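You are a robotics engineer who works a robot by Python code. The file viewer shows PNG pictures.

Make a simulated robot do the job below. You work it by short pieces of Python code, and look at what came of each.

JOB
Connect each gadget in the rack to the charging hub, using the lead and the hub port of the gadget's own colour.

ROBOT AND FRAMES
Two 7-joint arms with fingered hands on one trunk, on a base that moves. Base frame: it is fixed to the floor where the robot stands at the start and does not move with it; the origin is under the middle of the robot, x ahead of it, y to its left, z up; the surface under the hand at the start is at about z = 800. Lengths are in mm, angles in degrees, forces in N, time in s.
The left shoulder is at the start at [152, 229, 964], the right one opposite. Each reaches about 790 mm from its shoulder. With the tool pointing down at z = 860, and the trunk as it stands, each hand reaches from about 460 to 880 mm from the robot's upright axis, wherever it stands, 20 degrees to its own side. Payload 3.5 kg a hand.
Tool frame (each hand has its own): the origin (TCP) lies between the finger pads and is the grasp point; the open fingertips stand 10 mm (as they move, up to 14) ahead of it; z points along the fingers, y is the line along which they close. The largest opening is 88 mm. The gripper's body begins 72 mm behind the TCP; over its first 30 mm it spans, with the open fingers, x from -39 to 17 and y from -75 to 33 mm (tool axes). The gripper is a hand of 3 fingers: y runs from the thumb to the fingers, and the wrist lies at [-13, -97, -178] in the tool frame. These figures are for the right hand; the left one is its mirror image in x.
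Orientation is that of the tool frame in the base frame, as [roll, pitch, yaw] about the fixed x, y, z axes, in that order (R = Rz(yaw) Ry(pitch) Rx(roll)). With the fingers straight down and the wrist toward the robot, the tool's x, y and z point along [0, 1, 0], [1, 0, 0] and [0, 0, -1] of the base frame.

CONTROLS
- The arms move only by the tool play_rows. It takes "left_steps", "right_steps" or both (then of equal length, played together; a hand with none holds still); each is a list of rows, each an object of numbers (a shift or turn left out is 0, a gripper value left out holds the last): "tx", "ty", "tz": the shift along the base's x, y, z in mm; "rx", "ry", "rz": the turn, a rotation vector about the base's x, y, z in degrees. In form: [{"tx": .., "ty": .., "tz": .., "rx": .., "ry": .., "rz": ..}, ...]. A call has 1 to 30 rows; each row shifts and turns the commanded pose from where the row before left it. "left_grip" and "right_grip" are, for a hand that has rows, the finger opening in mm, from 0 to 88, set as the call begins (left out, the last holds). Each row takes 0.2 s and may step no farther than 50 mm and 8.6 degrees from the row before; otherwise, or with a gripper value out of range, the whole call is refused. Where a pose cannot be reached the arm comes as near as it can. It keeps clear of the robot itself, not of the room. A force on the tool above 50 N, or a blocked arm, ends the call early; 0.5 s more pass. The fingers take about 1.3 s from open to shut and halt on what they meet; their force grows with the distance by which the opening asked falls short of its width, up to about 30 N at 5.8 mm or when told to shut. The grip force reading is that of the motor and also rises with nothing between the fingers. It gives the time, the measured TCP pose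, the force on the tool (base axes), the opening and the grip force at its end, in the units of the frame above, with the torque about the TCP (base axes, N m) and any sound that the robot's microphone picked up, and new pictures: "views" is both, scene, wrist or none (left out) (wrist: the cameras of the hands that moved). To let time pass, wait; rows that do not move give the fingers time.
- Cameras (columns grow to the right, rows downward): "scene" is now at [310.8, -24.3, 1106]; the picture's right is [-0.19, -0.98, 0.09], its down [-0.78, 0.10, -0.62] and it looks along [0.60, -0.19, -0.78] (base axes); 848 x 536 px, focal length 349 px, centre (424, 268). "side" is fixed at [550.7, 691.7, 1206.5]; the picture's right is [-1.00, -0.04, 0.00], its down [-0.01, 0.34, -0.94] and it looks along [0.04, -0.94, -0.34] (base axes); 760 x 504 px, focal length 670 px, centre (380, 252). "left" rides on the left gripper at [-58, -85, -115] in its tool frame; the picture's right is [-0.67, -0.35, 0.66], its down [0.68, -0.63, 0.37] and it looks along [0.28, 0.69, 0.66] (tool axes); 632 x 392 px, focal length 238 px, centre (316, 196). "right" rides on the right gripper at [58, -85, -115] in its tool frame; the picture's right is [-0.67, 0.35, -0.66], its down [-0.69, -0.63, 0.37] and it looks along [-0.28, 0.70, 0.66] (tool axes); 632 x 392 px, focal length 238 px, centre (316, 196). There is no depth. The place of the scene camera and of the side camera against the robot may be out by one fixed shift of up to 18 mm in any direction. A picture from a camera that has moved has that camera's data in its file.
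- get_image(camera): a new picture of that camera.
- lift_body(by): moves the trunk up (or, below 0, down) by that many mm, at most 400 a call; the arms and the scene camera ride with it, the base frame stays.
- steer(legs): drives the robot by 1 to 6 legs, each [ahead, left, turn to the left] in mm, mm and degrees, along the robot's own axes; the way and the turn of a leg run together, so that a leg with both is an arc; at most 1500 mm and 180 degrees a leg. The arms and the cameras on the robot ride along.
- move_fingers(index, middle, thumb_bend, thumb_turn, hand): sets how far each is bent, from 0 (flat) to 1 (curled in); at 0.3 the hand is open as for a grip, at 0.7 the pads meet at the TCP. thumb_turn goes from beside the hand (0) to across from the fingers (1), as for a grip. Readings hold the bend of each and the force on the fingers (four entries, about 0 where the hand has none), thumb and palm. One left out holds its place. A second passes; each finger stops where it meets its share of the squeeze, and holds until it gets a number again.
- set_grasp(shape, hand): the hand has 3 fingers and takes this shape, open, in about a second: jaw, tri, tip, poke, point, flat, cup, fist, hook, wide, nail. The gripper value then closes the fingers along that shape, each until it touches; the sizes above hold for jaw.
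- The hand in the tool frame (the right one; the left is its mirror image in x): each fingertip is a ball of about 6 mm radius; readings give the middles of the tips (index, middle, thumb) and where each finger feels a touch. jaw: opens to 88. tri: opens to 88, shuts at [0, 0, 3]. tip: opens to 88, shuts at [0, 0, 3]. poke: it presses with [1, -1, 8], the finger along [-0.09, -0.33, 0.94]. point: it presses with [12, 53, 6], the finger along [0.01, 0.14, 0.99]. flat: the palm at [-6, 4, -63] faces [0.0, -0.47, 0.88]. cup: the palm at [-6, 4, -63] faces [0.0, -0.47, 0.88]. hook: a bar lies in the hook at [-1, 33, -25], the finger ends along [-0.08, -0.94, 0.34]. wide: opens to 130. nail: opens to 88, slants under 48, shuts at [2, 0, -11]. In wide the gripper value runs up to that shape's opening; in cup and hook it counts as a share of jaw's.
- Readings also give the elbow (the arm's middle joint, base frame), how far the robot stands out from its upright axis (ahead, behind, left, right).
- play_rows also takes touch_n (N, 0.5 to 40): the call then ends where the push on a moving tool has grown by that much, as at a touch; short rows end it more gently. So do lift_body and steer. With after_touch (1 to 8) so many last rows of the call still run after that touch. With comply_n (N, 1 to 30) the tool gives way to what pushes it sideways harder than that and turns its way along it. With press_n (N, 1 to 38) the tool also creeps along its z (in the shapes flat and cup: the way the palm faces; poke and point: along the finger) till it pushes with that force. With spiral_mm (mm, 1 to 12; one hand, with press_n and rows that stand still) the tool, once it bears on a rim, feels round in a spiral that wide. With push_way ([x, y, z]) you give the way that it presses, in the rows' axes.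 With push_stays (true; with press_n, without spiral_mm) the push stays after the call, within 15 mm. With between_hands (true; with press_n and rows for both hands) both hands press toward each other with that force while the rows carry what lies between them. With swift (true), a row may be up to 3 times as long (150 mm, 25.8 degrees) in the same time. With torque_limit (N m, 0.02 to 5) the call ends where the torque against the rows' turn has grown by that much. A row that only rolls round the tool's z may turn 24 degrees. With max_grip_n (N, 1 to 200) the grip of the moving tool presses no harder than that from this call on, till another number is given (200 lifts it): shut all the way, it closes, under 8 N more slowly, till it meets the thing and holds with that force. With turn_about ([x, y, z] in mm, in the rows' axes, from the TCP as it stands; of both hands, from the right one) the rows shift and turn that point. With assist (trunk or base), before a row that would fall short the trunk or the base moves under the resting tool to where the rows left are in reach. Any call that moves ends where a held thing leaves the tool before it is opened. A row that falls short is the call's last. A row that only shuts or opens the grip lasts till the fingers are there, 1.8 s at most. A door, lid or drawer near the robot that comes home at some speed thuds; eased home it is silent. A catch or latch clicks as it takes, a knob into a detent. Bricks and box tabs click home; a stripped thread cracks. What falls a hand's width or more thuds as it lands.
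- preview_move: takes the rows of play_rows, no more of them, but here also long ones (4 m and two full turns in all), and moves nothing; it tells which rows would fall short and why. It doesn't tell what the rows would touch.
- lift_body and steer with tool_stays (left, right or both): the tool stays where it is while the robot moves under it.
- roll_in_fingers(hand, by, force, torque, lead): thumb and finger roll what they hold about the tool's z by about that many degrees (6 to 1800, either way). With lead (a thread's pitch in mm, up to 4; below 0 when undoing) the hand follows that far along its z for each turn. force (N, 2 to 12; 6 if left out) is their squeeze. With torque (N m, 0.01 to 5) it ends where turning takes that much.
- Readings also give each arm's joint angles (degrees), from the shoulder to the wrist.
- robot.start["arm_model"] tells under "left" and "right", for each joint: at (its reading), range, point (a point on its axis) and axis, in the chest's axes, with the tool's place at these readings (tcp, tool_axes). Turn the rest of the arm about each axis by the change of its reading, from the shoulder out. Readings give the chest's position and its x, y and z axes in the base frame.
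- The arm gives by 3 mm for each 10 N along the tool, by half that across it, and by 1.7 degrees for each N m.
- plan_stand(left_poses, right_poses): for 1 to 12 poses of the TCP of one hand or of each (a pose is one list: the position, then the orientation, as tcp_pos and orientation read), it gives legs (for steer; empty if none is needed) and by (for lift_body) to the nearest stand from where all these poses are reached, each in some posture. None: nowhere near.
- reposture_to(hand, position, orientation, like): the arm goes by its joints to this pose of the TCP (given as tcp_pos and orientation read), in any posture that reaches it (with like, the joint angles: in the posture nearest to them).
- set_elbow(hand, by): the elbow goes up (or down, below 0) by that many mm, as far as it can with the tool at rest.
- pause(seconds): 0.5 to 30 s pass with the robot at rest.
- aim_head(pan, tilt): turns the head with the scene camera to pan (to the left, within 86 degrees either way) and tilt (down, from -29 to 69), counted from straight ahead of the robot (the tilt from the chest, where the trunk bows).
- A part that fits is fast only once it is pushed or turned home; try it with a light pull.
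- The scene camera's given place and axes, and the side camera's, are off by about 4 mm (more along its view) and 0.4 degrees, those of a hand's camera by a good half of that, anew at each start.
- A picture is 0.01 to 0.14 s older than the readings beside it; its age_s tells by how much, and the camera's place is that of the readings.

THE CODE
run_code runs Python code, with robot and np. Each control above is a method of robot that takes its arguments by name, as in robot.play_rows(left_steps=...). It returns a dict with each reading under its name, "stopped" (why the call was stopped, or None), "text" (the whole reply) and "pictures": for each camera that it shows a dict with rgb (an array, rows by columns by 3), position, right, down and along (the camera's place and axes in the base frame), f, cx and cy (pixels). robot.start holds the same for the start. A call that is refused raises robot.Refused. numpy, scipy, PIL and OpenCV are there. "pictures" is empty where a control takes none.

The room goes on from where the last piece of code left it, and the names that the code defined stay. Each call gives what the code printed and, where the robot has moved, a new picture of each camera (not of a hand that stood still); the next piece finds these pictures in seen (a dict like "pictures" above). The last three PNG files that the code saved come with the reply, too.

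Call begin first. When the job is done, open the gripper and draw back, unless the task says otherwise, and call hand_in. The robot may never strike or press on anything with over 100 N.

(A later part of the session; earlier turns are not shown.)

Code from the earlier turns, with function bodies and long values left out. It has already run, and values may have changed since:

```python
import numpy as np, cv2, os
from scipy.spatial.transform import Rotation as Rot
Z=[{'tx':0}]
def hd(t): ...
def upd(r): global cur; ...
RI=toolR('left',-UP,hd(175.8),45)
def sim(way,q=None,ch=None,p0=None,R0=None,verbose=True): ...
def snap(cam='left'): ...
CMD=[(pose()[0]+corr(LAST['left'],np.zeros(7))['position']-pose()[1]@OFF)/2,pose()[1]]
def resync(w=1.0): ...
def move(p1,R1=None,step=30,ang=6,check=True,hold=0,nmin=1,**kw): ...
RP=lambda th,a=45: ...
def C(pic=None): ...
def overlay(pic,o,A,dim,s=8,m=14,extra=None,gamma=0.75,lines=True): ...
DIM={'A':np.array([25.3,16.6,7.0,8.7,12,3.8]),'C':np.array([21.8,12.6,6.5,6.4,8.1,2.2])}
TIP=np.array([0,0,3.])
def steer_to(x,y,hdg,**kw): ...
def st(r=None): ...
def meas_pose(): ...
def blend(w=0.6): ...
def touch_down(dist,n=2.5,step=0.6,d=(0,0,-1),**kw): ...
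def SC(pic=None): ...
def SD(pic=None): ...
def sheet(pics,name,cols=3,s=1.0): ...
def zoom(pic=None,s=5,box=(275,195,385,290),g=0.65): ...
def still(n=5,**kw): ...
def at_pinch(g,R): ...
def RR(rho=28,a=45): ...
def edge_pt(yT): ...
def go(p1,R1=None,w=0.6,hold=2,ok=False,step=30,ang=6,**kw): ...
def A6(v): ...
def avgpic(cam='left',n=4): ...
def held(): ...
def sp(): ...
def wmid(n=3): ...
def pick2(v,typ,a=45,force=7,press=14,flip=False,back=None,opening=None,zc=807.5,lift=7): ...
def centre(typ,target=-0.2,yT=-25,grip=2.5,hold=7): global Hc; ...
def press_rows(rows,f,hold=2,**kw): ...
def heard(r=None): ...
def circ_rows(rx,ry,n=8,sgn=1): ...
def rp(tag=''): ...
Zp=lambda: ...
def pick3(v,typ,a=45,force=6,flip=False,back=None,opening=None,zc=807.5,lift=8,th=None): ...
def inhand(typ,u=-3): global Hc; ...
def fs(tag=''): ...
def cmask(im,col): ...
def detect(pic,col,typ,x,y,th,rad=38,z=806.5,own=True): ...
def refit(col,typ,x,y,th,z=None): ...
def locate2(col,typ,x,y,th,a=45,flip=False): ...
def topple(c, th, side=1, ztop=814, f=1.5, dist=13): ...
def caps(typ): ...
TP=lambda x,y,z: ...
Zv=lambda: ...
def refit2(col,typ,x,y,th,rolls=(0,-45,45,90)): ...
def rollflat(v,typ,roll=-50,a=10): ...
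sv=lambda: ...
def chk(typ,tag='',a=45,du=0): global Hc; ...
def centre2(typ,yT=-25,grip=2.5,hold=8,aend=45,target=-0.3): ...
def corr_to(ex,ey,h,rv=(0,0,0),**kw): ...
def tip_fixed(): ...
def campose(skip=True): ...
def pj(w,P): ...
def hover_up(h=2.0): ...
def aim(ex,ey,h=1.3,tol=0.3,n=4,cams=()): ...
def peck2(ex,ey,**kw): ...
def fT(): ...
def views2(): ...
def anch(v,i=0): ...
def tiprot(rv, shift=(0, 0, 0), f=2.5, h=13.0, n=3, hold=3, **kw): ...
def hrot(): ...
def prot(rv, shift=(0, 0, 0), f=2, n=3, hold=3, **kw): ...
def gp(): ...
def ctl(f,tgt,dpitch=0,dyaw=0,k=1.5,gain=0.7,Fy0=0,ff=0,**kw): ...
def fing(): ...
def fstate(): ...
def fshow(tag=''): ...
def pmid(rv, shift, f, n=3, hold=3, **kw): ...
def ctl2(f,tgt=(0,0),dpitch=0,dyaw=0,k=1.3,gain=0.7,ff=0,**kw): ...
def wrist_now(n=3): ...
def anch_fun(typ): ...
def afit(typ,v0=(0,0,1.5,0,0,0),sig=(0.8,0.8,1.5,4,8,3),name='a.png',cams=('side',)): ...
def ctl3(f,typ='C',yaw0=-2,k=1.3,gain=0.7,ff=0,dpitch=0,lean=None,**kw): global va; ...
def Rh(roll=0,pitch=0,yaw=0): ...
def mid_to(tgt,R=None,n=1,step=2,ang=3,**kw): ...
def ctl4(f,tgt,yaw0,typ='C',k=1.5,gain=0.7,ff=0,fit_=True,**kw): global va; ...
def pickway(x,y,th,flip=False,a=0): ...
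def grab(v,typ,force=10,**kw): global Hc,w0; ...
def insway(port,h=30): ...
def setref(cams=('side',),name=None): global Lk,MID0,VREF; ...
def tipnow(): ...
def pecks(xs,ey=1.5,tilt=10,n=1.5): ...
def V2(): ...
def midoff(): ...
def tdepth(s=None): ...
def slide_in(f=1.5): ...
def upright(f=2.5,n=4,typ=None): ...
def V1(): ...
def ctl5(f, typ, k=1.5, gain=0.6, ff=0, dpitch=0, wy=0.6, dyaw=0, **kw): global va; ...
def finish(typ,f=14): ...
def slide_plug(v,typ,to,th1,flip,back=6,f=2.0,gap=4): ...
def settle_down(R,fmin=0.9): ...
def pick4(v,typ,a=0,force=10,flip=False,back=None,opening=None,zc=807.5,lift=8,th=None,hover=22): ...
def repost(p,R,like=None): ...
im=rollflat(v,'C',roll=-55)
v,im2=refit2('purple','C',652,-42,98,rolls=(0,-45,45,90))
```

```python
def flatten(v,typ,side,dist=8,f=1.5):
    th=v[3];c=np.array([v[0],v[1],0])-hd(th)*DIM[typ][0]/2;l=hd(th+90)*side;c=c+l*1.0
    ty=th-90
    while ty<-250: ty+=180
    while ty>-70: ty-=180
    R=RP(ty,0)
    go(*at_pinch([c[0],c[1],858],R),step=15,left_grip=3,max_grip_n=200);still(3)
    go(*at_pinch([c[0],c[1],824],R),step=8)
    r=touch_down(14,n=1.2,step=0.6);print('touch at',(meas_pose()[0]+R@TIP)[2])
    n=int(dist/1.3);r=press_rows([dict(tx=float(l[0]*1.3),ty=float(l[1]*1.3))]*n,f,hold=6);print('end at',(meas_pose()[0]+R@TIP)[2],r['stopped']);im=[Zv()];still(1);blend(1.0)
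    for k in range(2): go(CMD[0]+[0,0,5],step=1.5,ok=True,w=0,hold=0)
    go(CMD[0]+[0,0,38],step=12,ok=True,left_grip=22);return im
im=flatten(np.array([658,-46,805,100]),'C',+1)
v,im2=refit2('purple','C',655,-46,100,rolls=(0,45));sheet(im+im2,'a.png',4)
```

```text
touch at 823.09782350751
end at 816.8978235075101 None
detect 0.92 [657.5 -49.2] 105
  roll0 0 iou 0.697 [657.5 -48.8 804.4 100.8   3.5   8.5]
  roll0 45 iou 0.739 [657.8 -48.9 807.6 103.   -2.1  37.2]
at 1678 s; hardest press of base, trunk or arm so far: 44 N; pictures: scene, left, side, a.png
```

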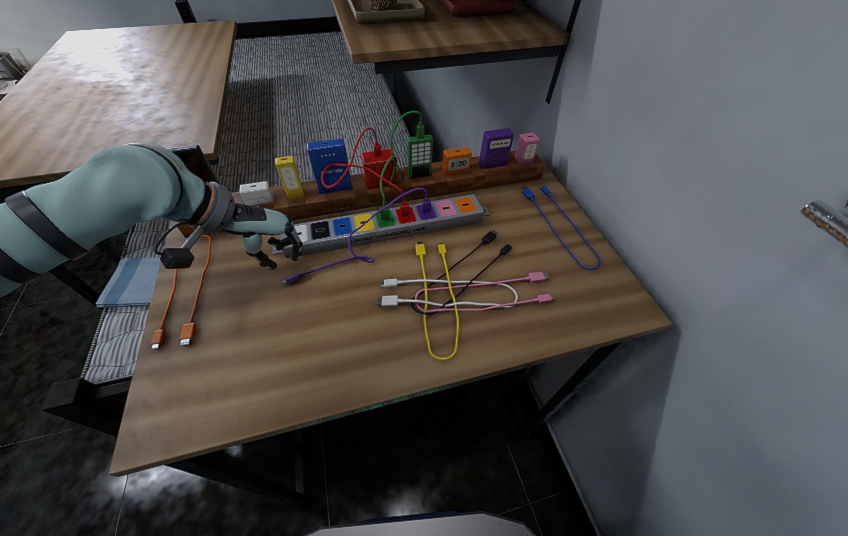

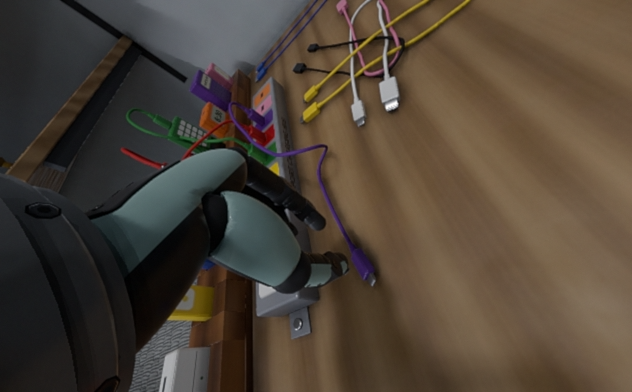

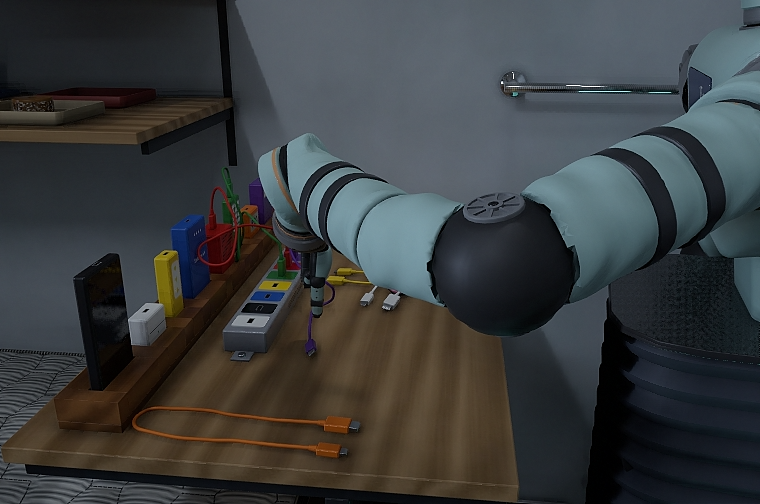

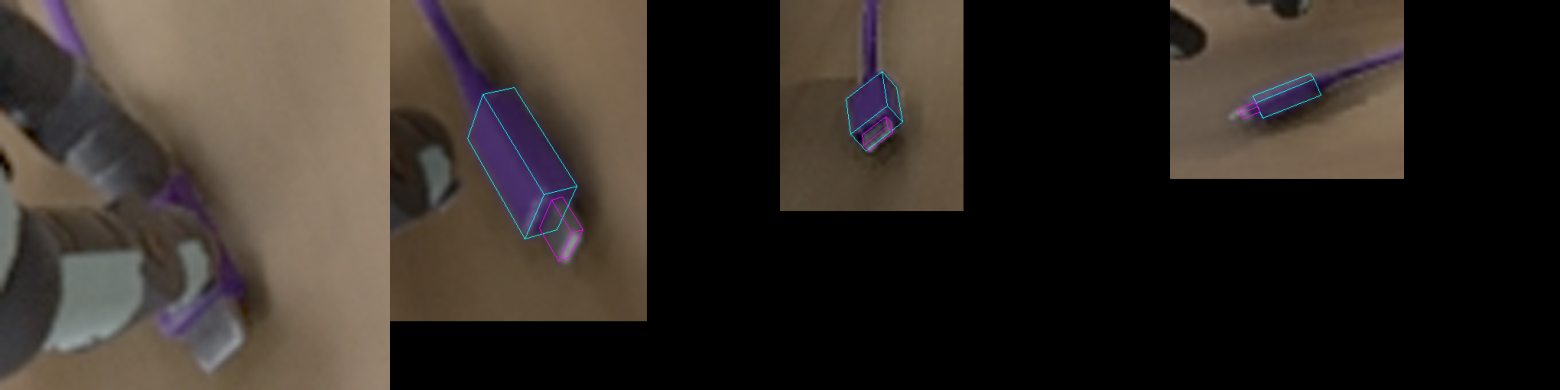

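```python
def flatten(v,typ,side,dist=12,f=2.0):
    th=v[3];c=np.array([v[0],v[1],0])-hd(th)*DIM[typ][0]/2;l=hd(th+90)*side;c=c+l*1.0
    ty=th-90
    while ty<-250: ty+=180
    while ty>-70: ty-=180
    R=RP(ty,0)
    go(*at_pinch([c[0],c[1],850],R),step=15,left_grip=3,max_grip_n=200);still(3)
    go(*at_pinch([c[0],c[1],822],R),step=8)
    r=touch_down(9,n=2.5,step=0.6);print('touch at',(meas_pose()[0]+R@TIP)[2])
    n=int(dist/1.3);r=press_rows(Z*3+[dict(tx=float(l[0]*1.3),ty=float(l[1]*1.3))]*n,f,hold=6);print('end at',(meas_pose()[0]+R@TIP)[2],r['stopped']);im=[Zv()];still(1);blend(1.0)
    for k in range(2): go(CMD[0]+[0,0,5],step=1.5,ok=True,w=0,hold=0)
    go(CMD[0]+[0,0,38],step=12,ok=True,left_grip=22);return im
im=flatten(v,'C',+1)
v,im2=refit2('purple','C',648,-50,102,rolls=(0,45));sheet(im+im2,'a.png',4)
```

```text
touch at 817.7072622132699
end at 813.5072622132701 None
detect 0.91 [655.6 -50. ] 102
  roll0 0 iou 0.753 [655.3 -49.3 805.8 102.   -1.    4.1]
  roll0 45 iou 0.790 [655.3 -49.4 807.5 102.7  -1.2  30.1]
at 1692 s; hardest press of base, trunk or arm so far: 44 N; pictures: scene, left, side, a.png
```

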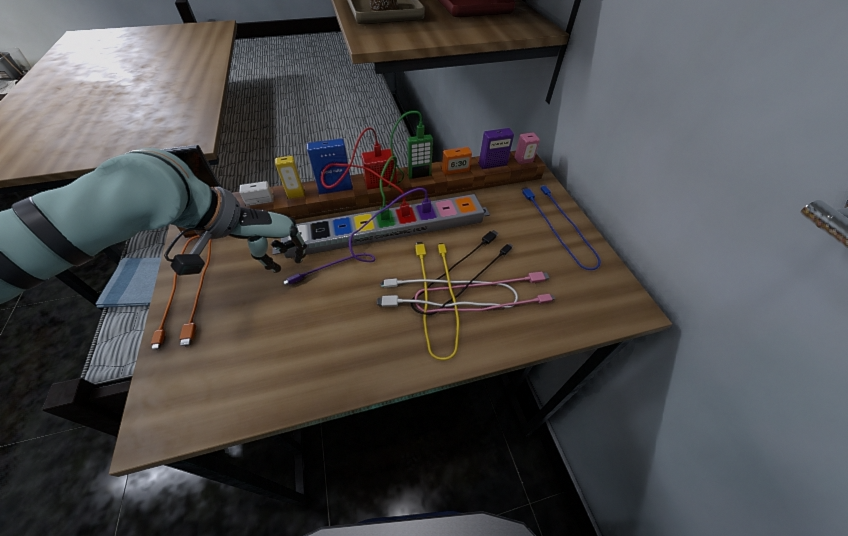

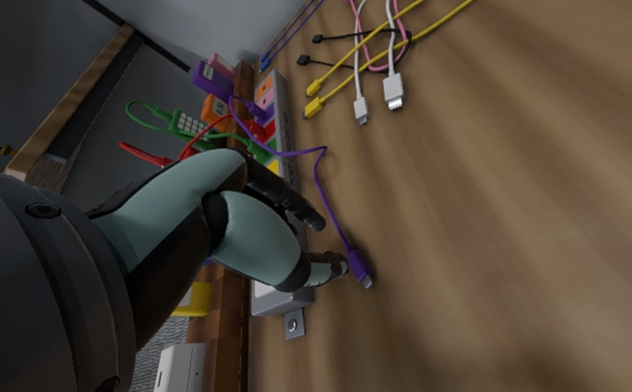

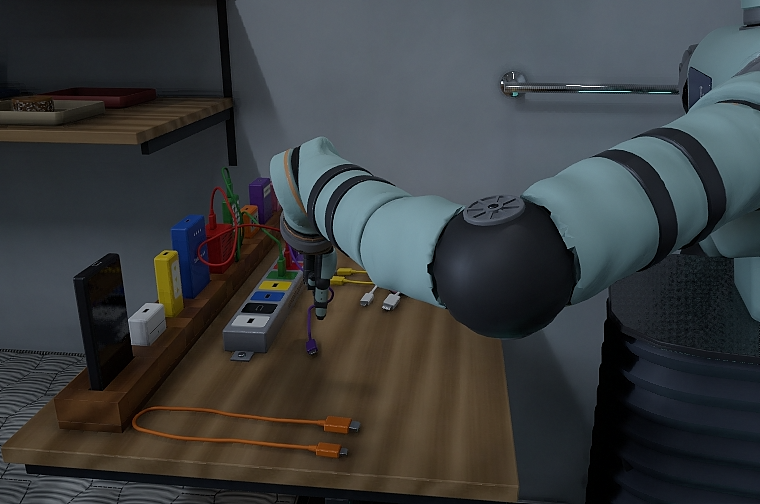

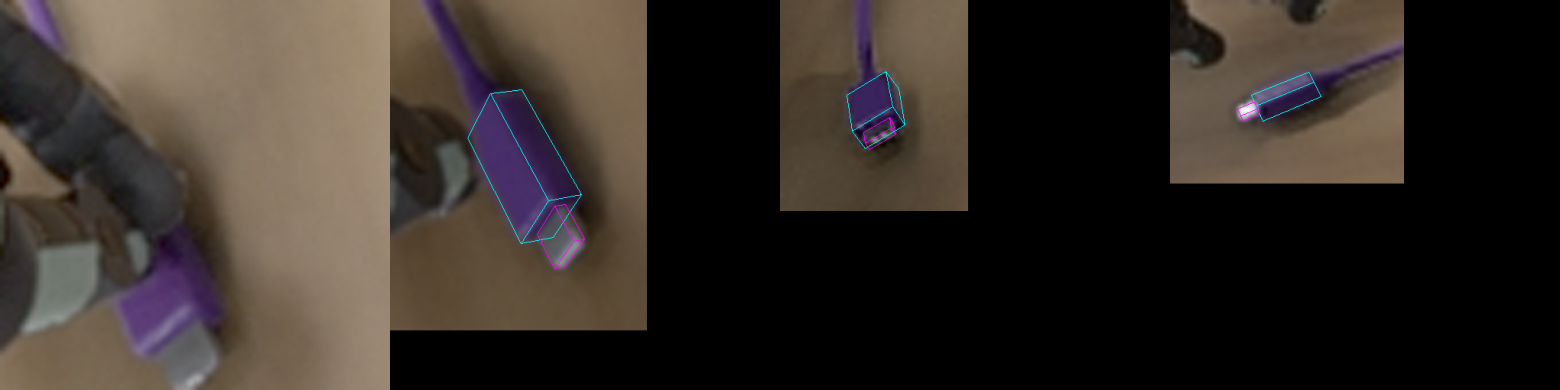

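```python
def slide_plug(v,typ,to,th1,flip=False,back=None,f=2.2,gap=2,off=0):
    th=v[3];g=np.array([v[0],v[1],0])-hd(th)*(back or DIM[typ][0]/2)+hd(th+90)*off;fl=180 if flip else 0
    R0=RP(th+fl,0);zt=800+DIM[typ][2]+6
    go(*at_pinch(g+[0,0,zt+28],R0),left_grip=gap,max_grip_n=200,step=15);still(3)
    go(*at_pinch(g+[0,0,zt+9],R0),step=5,w=0.4);r=touch_down(11,n=2.5,step=0.6)
    r=press_rows(Z*3,f,hold=2);zz=(meas_pose()[0]+R0@TIP)[2];print('touch',round(zz,1),cur['left_finger forces']);im=[Zv()]
    if not zt-4<zz<zt+4: raise RuntimeError('odd height')
    R1=RP(th1+fl,0)
    for it in range(14):
        p,R=meas_pose();d=np.array([to[0]-p[0],to[1]-p[1],0]);dr=np.degrees(Rot.from_matrix(R1@R.T).as_rotvec()[2])
        n=int(max(np.linalg.norm(d)/5,abs(dr)/3))
        if n<1: break
        r=press_rows([dict(tx=float(d[0]/n),ty=float(d[1]/n),rz=float(dr/n))]*min(n,10),f,hold=0)
        if r['stopped']: print(r['stopped'][:60]);resync()
    im.append(Zv());still(2);resync()
    for k in range(2): go(CMD[0]+[0,0,5],step=1.5,ok=True,w=0,hold=0)
    go(CMD[0]+[0,0,38],step=12,ok=True,left_grip=DIM[typ][1]+10);return im
go(*at_pinch([650,-60,860],RP(-220,0)))
im=slide_plug(v,'C',(560,-40),145,off=1.5)
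v,im2=locate2('purple','C',552,-35,140,a=0);v,im2=refit2('purple','C',v[0],v[1],v[3],rolls=(0,45,-45));sheet(im+im2,'a.png',3)
```

```text
touch 814.1 [0.1, 0.0, 0.0, 0.0, 0.0, 0.0]
detect 0.26 [596.1 -65.8] 95
fit6 [595.9 -67.3 803.1 100.7  -6.2   3.5] sd [0.2 0.4 0.5 0.7 0.8 1.8] shifts [-0.1 -0.1  0.2  0.3 -0.   0. ]
detect 0.86 [594.3 -70.7] 135.74973459874093
  roll0 0 iou 0.715 [593.2 -71.  803.9 134.9  -1.4   6.5]
  roll0 45 iou 0.719 [593.1 -71.  805.5 135.3  -0.4  34.6]
  roll0 -45 iou 0.635 [592.8 -69.9 807.1 134.5  -4.7 -38.7]
at 1714 s; hardest press of base, trunk or arm so far: 44 N; pictures: scene, left, side, a.png
```

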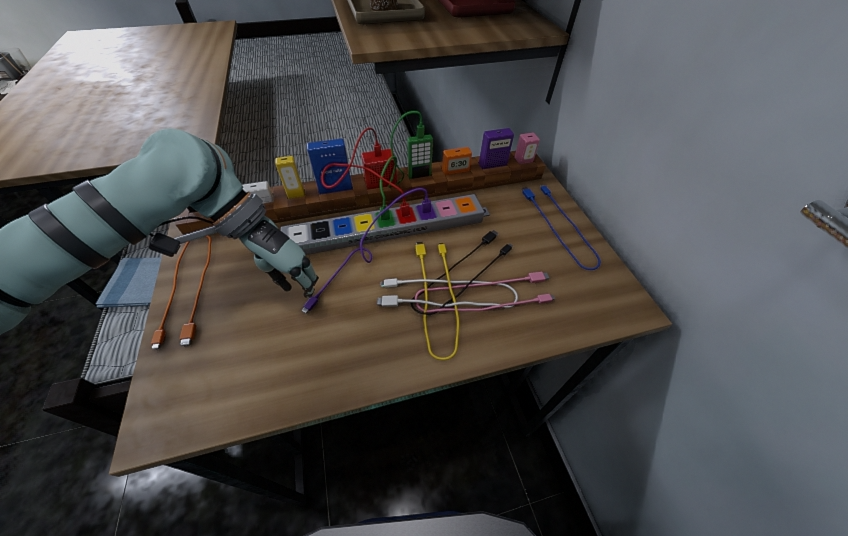

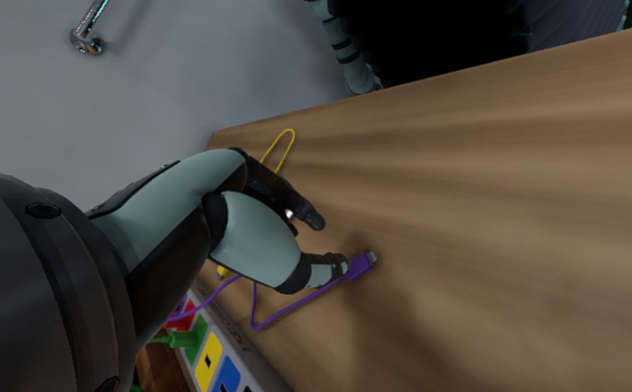

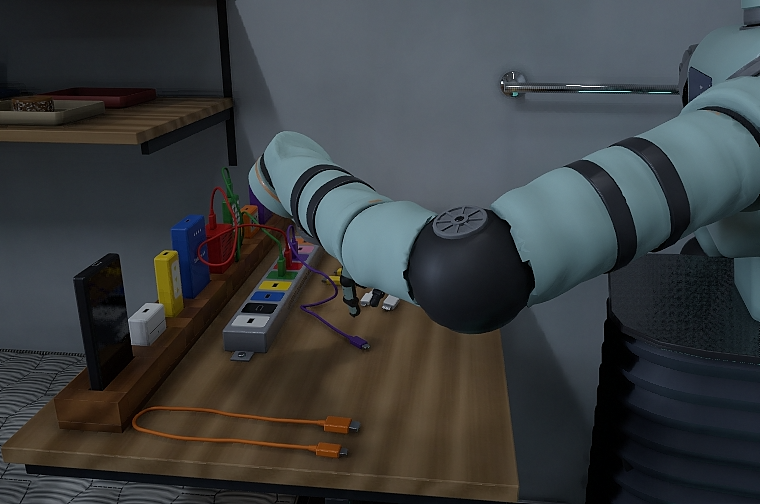

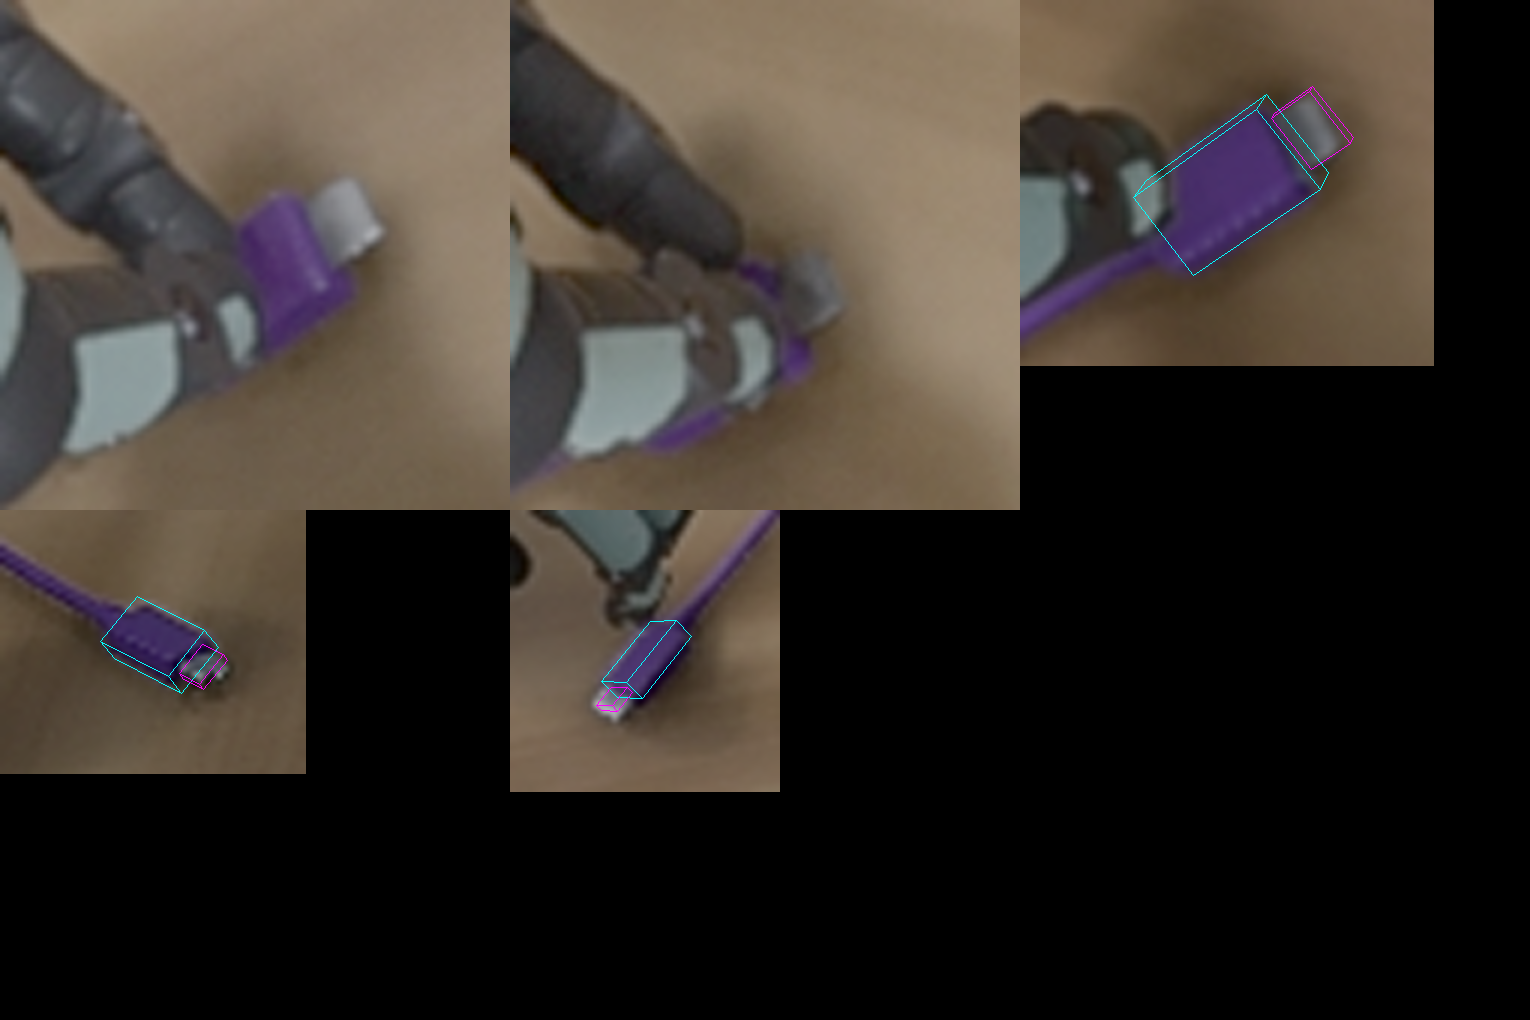

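```python
col,typ='purple','C'
R=RP(135,0);g=np.array([593,-71,807.5])-hd(135)*40
go(*at_pinch(g+R[:,0]*np.array([1,1,0])*20+[0,0,45],R),w=0.8,left_grip=22,max_grip_n=200)
v,im=refit2('purple','C',593,-71,135,rolls=(0,45,-45));print(v.round(1),DSC)
sheet([im],'a.png',1)
sheet([zoom(snap(),3,(200,100,460,340),0.6)],'b.png',1)
```

```text
detect 0.91 [592.9 -70.4] 135
  roll0 0 iou 0.781 [592.3 -71.  803.6 133.7   1.6   2.6]
  roll0 45 iou 0.780 [592.5 -70.7 805.4 134.5  -4.2  34.2]
  roll0 -45 iou 0.664 [591.9 -70.8 806.9 129.7  -6.1 -40. ]
[592.3 -71.  803.6 133.7   1.6   2.6] 0.9055960774421692
Traceback (most recent call last):
  File "code236", line 5, in <module>
    sheet([im],'a.png',1)
    ~~~~~^^^^^^^^^^^^^^^^
  File "code37", line 9, in sheet
    ims=[cv2.resize(np.asarray(p['rgb'] if isinstance(p,dict) else p),None,fx=s,fy=s,interpolation=cv2.INTER_CUBIC) for p in pics]
                    ~~~~~~~~~~^^^^^^^^^^^^^^^^^^^^^^^^^^^^^^^^^^^^^^^
ValueError: setting an array element with a sequence. The requested array has an inhomogeneous shape after 1 dimensions. The detected shape was (3,) + inhomogeneous part.
at 1715 s; hardest press of base, trunk or arm so far: 44 N; pictures: scene, left, side
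```

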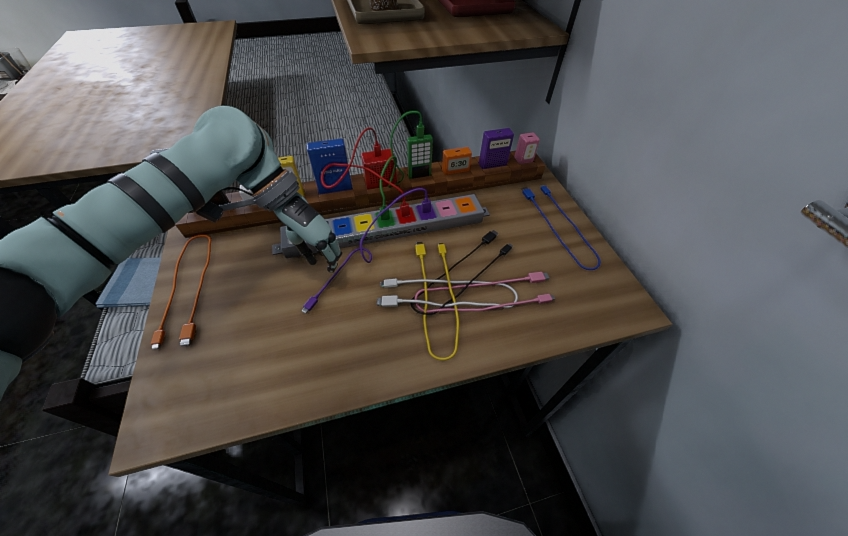

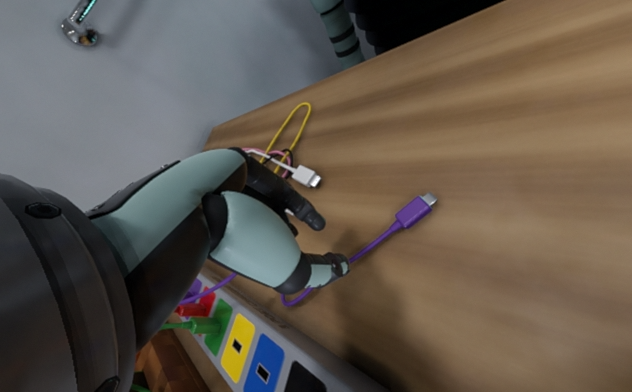

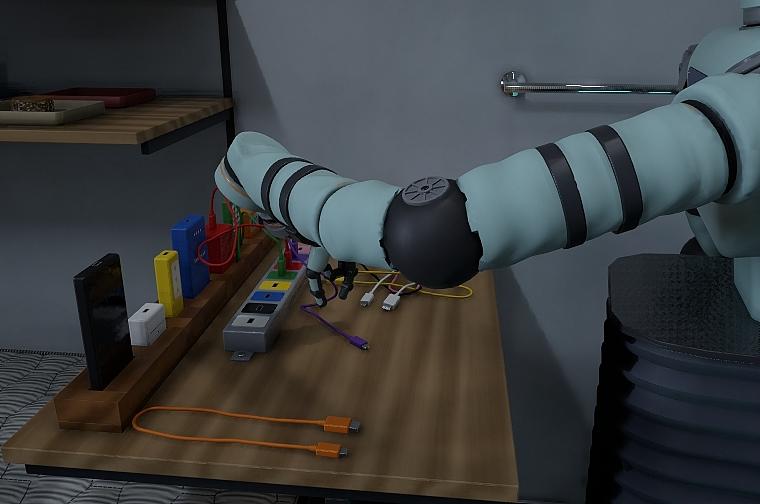

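```python
pw=C(avgpic(n=3));ps=SD(avgpic('side',3));pc=SC(avgpic('scene',3))
va_=np.array([592.3,-71,803.6,133.7,1.6,2.6]);vb_=np.array([592.5,-70.7,805.4,134.5,-4.2,34.2])
L=[]
for q,s in ((pw,8),(ps,14),(pc,14)):
    L+=[overlay(q,va_[:3],A6(va_),DIM['C'],s=s,m=8,gamma=0.6),overlay(q,vb_[:3],A6(vb_),DIM['C'],s=s,m=8,gamma=0.6),overlay(q,vb_[:3],A6(vb_),DIM['C'],s=s,m=8,gamma=0.6,lines=False)]
sheet(L,'a.png',3)
```

```text
at 1715 s; hardest press of base, trunk or arm so far: 44 N; pictures: a.png
```

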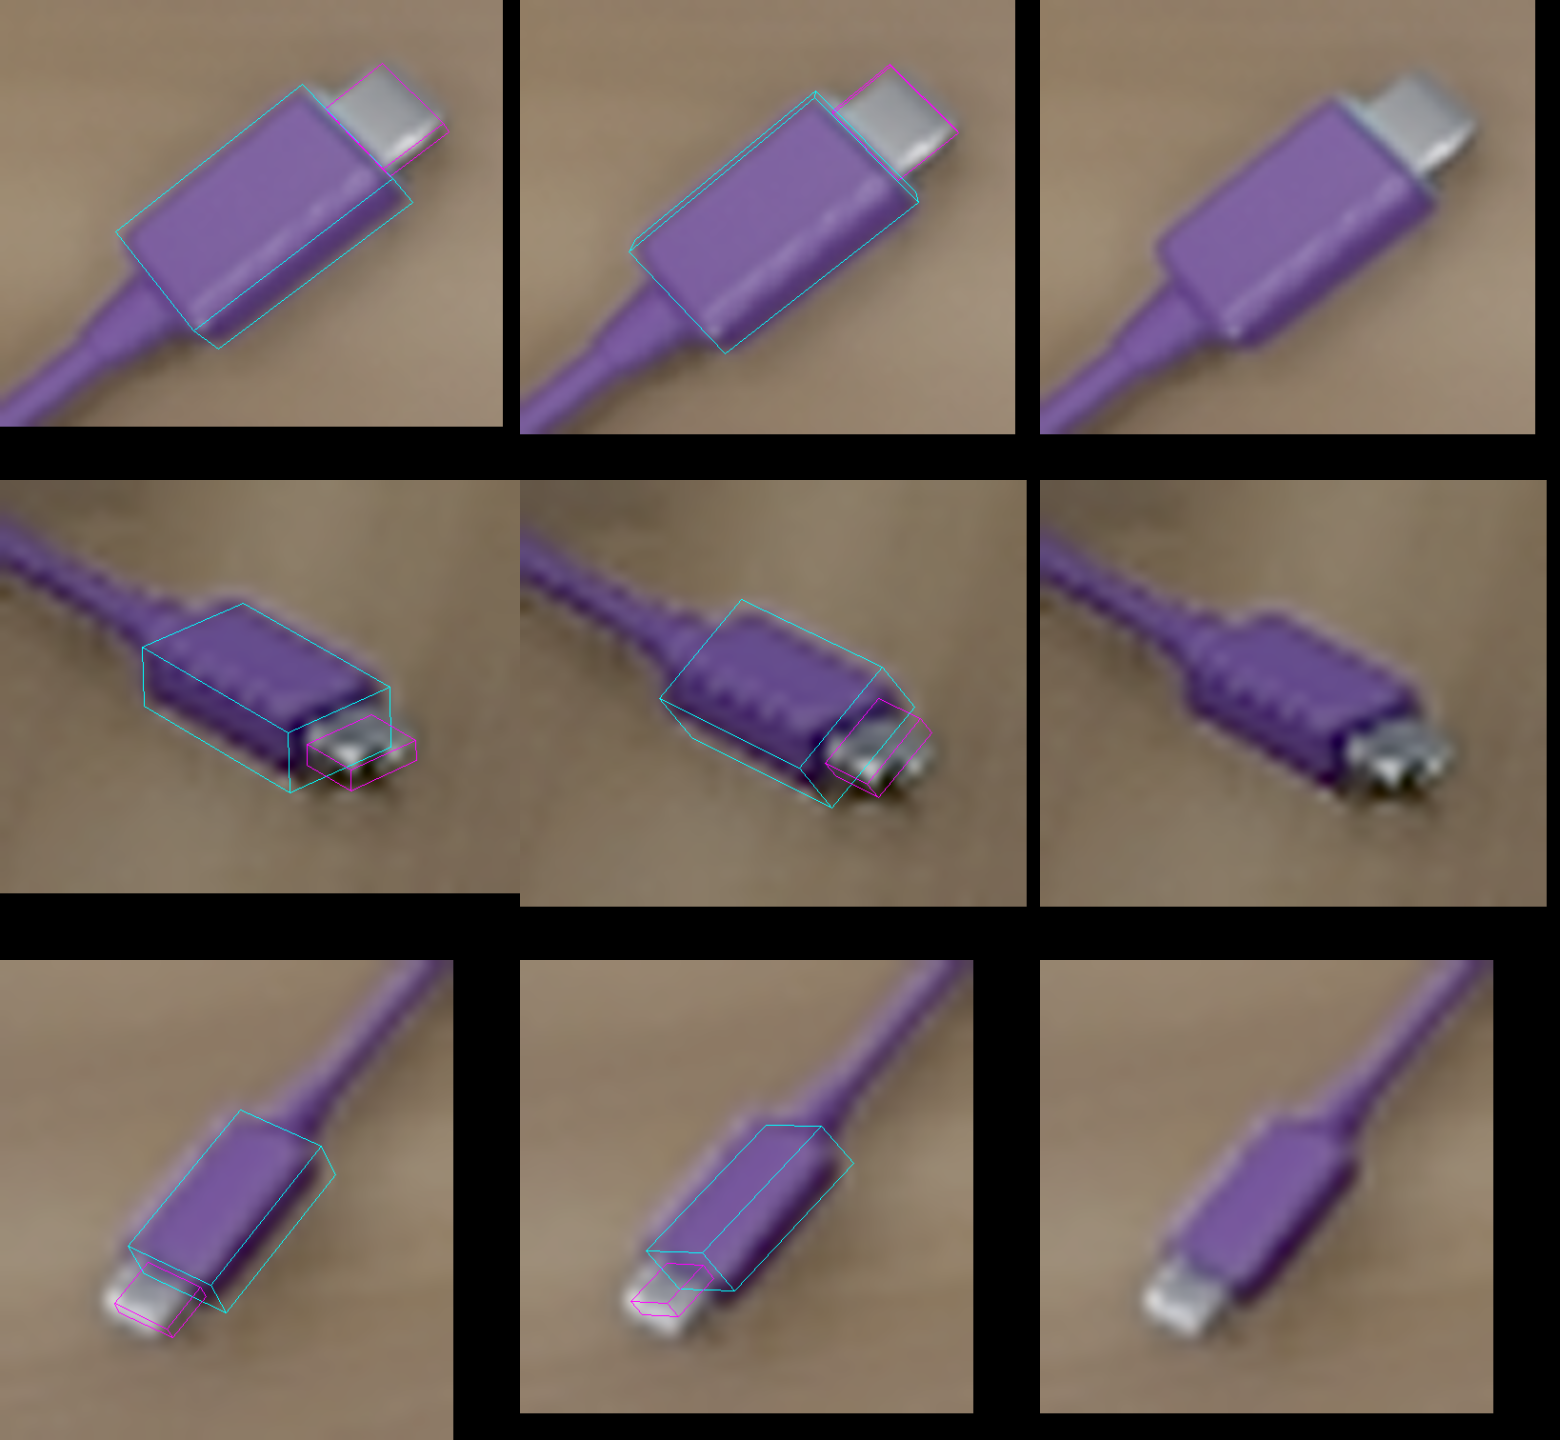

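```python
v=va_.copy();port='gpurple'
grab(v,'C',force=8)
sheet([Zv()],'a.png',1)
```

```text
down: pinch z 807.7 [0.72, 0.2, 1.39] [1.4, 0.1, 0.0, 0.0, 0.1, 0.0]
shut t 1726.1 ff 8.7 7.3 gf 8.4 w 8.6 tips [1.2, 10.2, 2.5] [-1.8, -11.8, 1.8] bend [0.66, 1.0, 0.66, 1.0]
lifted t 1727.1 ff 7.2 7.1 gf 8.1 w 8.1 tips [1.2, 10.2, 2.5] [-1.8, -11.8, 1.8] bend [0.65, 1.0, 0.66, 1.0]
hand [ 0.3  0.2 -3.2 -2.1 -5.1 -1.7] [[1.2, 10.2, 2.5], [7.0, -2.0, -48.7], [-1.8, -11.8, 1.8]]
at 1728 s; hardest press of base, trunk or arm so far: 44 N; pictures: scene, left, side, a.png
```

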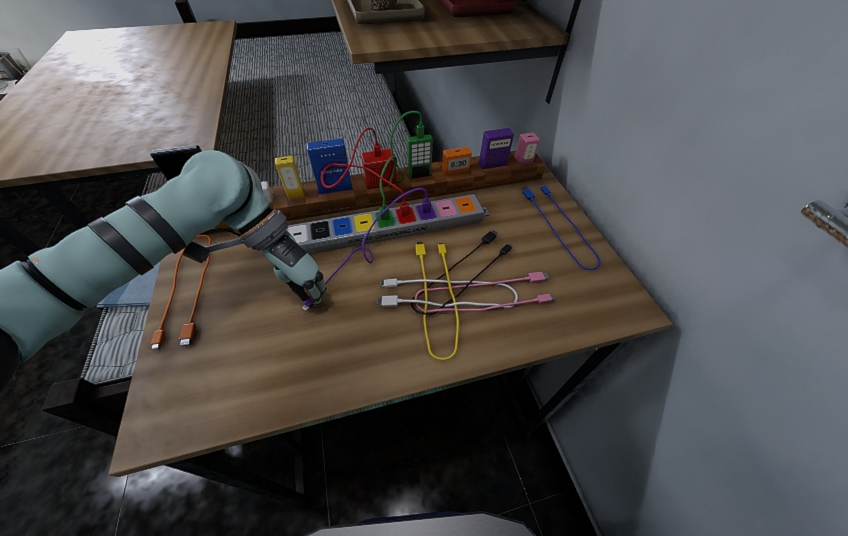

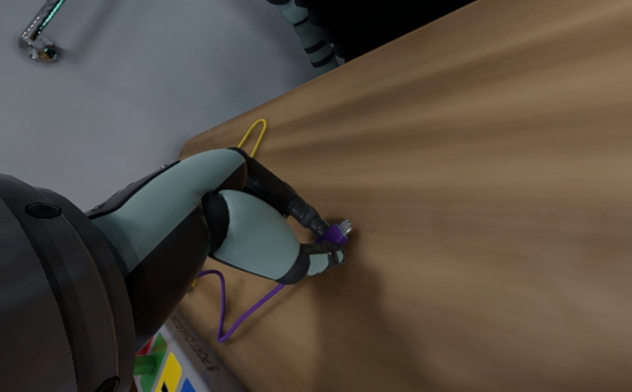

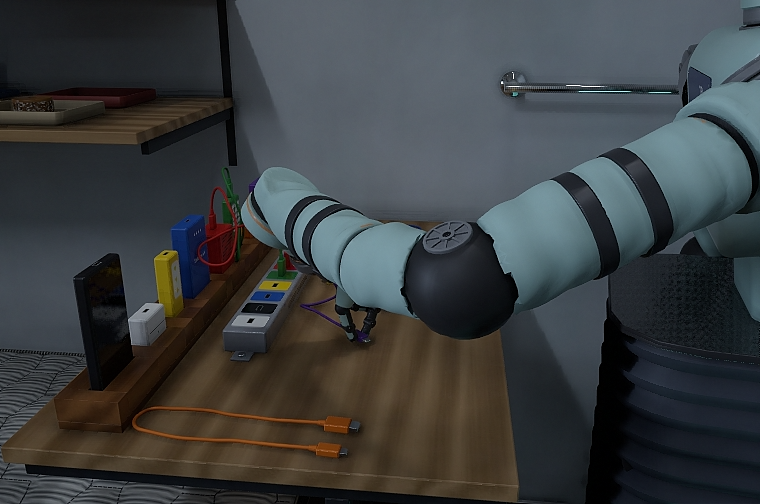

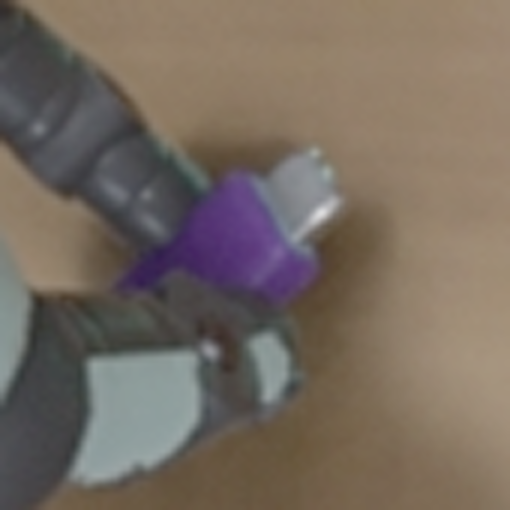

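```python
go(CMD[0]+[0,0,30],step=10)
print(edge_pt(-25))
R0,uc=RR(28,0)
way=[at_pinch([600,-55,850],RP(180,0)),at_pinch([600,-40,850],RP(-130,0)),at_pinch(edge_pt(-25)+uc*20,R0),at_pinch(edge_pt(-25)+uc*5,RR(28,45)[0]),at_pinch([650,-110,900],RP(-100,45)),at_pinch([610,-170,920],RI)]
print(sim(way))
print(cur['left_joint angles'])
```

```text
[710.6 -77.2 830.3]
   [600. -55. 853.] q [ 53.  60. -44. 104. 109. -72. -11.] err 0.0 elb [ 462.  286. 1022.] (53.8, 'table', 'h12')
   [600. -40. 853.] q [ 49.  63. -46. 122.  69. -77.  64.] err 0.0 elb [ 447.  306. 1022.] (53.8, 'table', 'h12')
   [699.8 -76.5 850.6] q [ 45.  40. -46. 109.  19. -94. 102.] err 0.0 elb [443. 220. 932.] (29.4, 'hub', 'h12')
   [707.4 -74.9 836.6] q [ 32.  50. -39.  99.  -5. -21. 110.] err 0.0 elb [399. 291. 935.] (8.4, 'hub', 'h10')
   [ 650.4 -107.9  902.1] q [ 65.  69. -67. 112.  52. -34. 111.] err 0.2 elb [ 470.  300. 1082.] (8.4, 'hub', 'h10')
   [ 607.9 -169.8  922.1] q [ 97.  57. -95. 122.  37. -53.  42.] err 0.2 elb [ 520.  201. 1165.] (8.4, 'hub', 'h10')
(array([ 96.9,  56.7, -95.4, 122.4,  37.2, -52.7,  42.2]), np.float64(0.15285064153854022), (8.4, 'hub', 'h10'))
[64.7, 46.1, -49.1, 82.5, 137.7, -104.3, -45.9]
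at 1729 s; hardest press of base, trunk or arm so far: 44 N; pictures: scene, left, side
```

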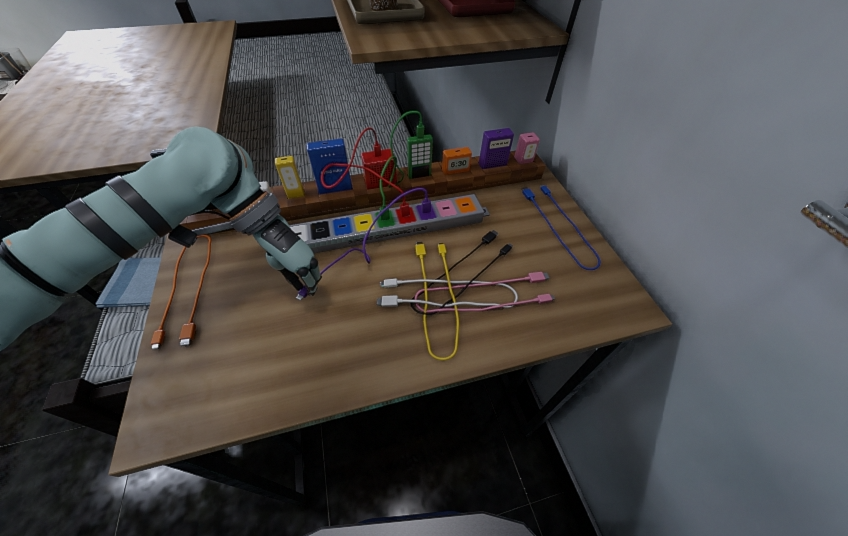

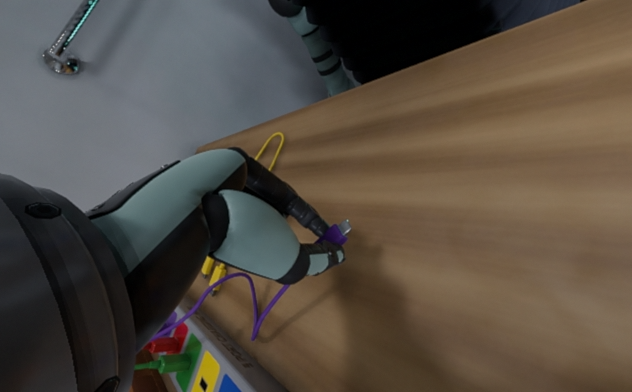

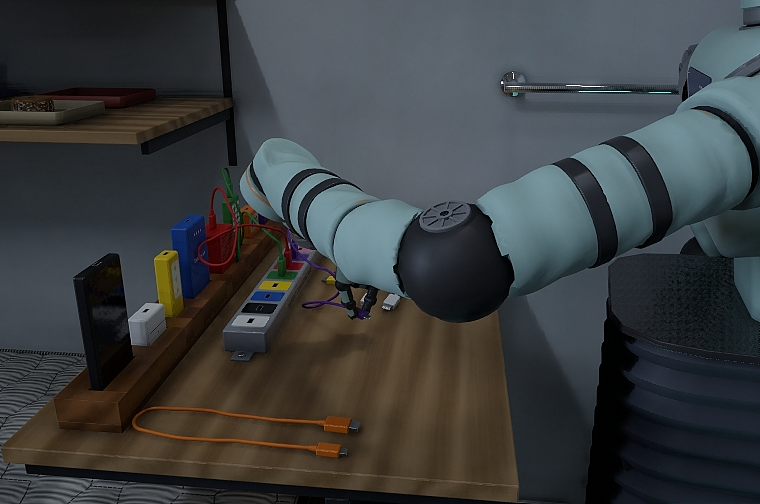

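```python
go(*at_pinch([600,-60,850],RP(180,0)));chk('C','180',0)
steer_to(60,-100,-15,tool_stays='left')
go(*at_pinch([610,-60,850],RP(-130,0)));chk('C','-130',0)
ims=centre2('C')
sheet(ims,'a.png',3)
```

```text
180 t 1730.9 ff 7.2 gf 7.9 w 9.8 hand [-0.7  0.2 -3.1 -4.8  0.6 -2.2] tips [1.2, 10.2, 2.5] [0.0, -10.1, 1.7]
steer None [63.6, -98.9, -14.8] [550.0, 252.0, 525.0, 370.0]
-130 t 1735.7 ff 7.2 gf 8.1 w 9.7 hand [-0.6  0.3 -2.6 -9.   1.   2.9] tips [1.2, 10.2, 2.5] [-0.7, -10.3, 2.1]
over t 1739.4 ff 7.3 gf 8.1 w 10.4 hand [-1.2  0.3 -4.  -9.4  7.1  4.6] tips [-1.4, 10.5, 2.5] [0.1, -10.7, 1.6]
contact at 0.2
loose t 1743.9 ff 2.8 gf 2.4 w 9.2 hand [-1.1  0.5 -3.9 -7.4  7.2  3.3] tips [-0.3, 9.7, 2.6] [-0.2, -12.2, 3.9]
a 11 F 1.6 t 1745.5 ff 2.8 gf 3.2 w 9.2 hand [-1.3  0.4 -3.4 -6.5  1.2  0.5] tips [-0.3, 9.7, 2.6] [-0.2, -12.2, 3.9]
a 22 F 0.5 t 1747.5 ff 2.8 gf 2.4 w 9.1 hand [-0.7  0.5 -3.2 -8.6  1.6  0.1] tips [-0.3, 9.7, 2.6] [-0.2, -12.2, 3.9]
a 33 F 0.5 t 1749.3 ff 2.9 gf 2.4 w 9.1 hand [-0.4  0.5 -2.9 -8.2 -0.9 -1. ] tips [-0.3, 9.7, 2.6] [-0.2, -12.2, 3.9]
a 45 F 2.5 t 1751.2 ff 3.3 gf 2.7 w 9.2 hand [ 0.2  0.5 -1.9 -7.2 -3.  -2.1] tips [-0.3, 9.7, 2.6] [-0.8, -12.8, 2.3]
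at 1751 s; hardest press of base, trunk or arm so far: 44 N; pictures: scene, right, left, side, a.png
```

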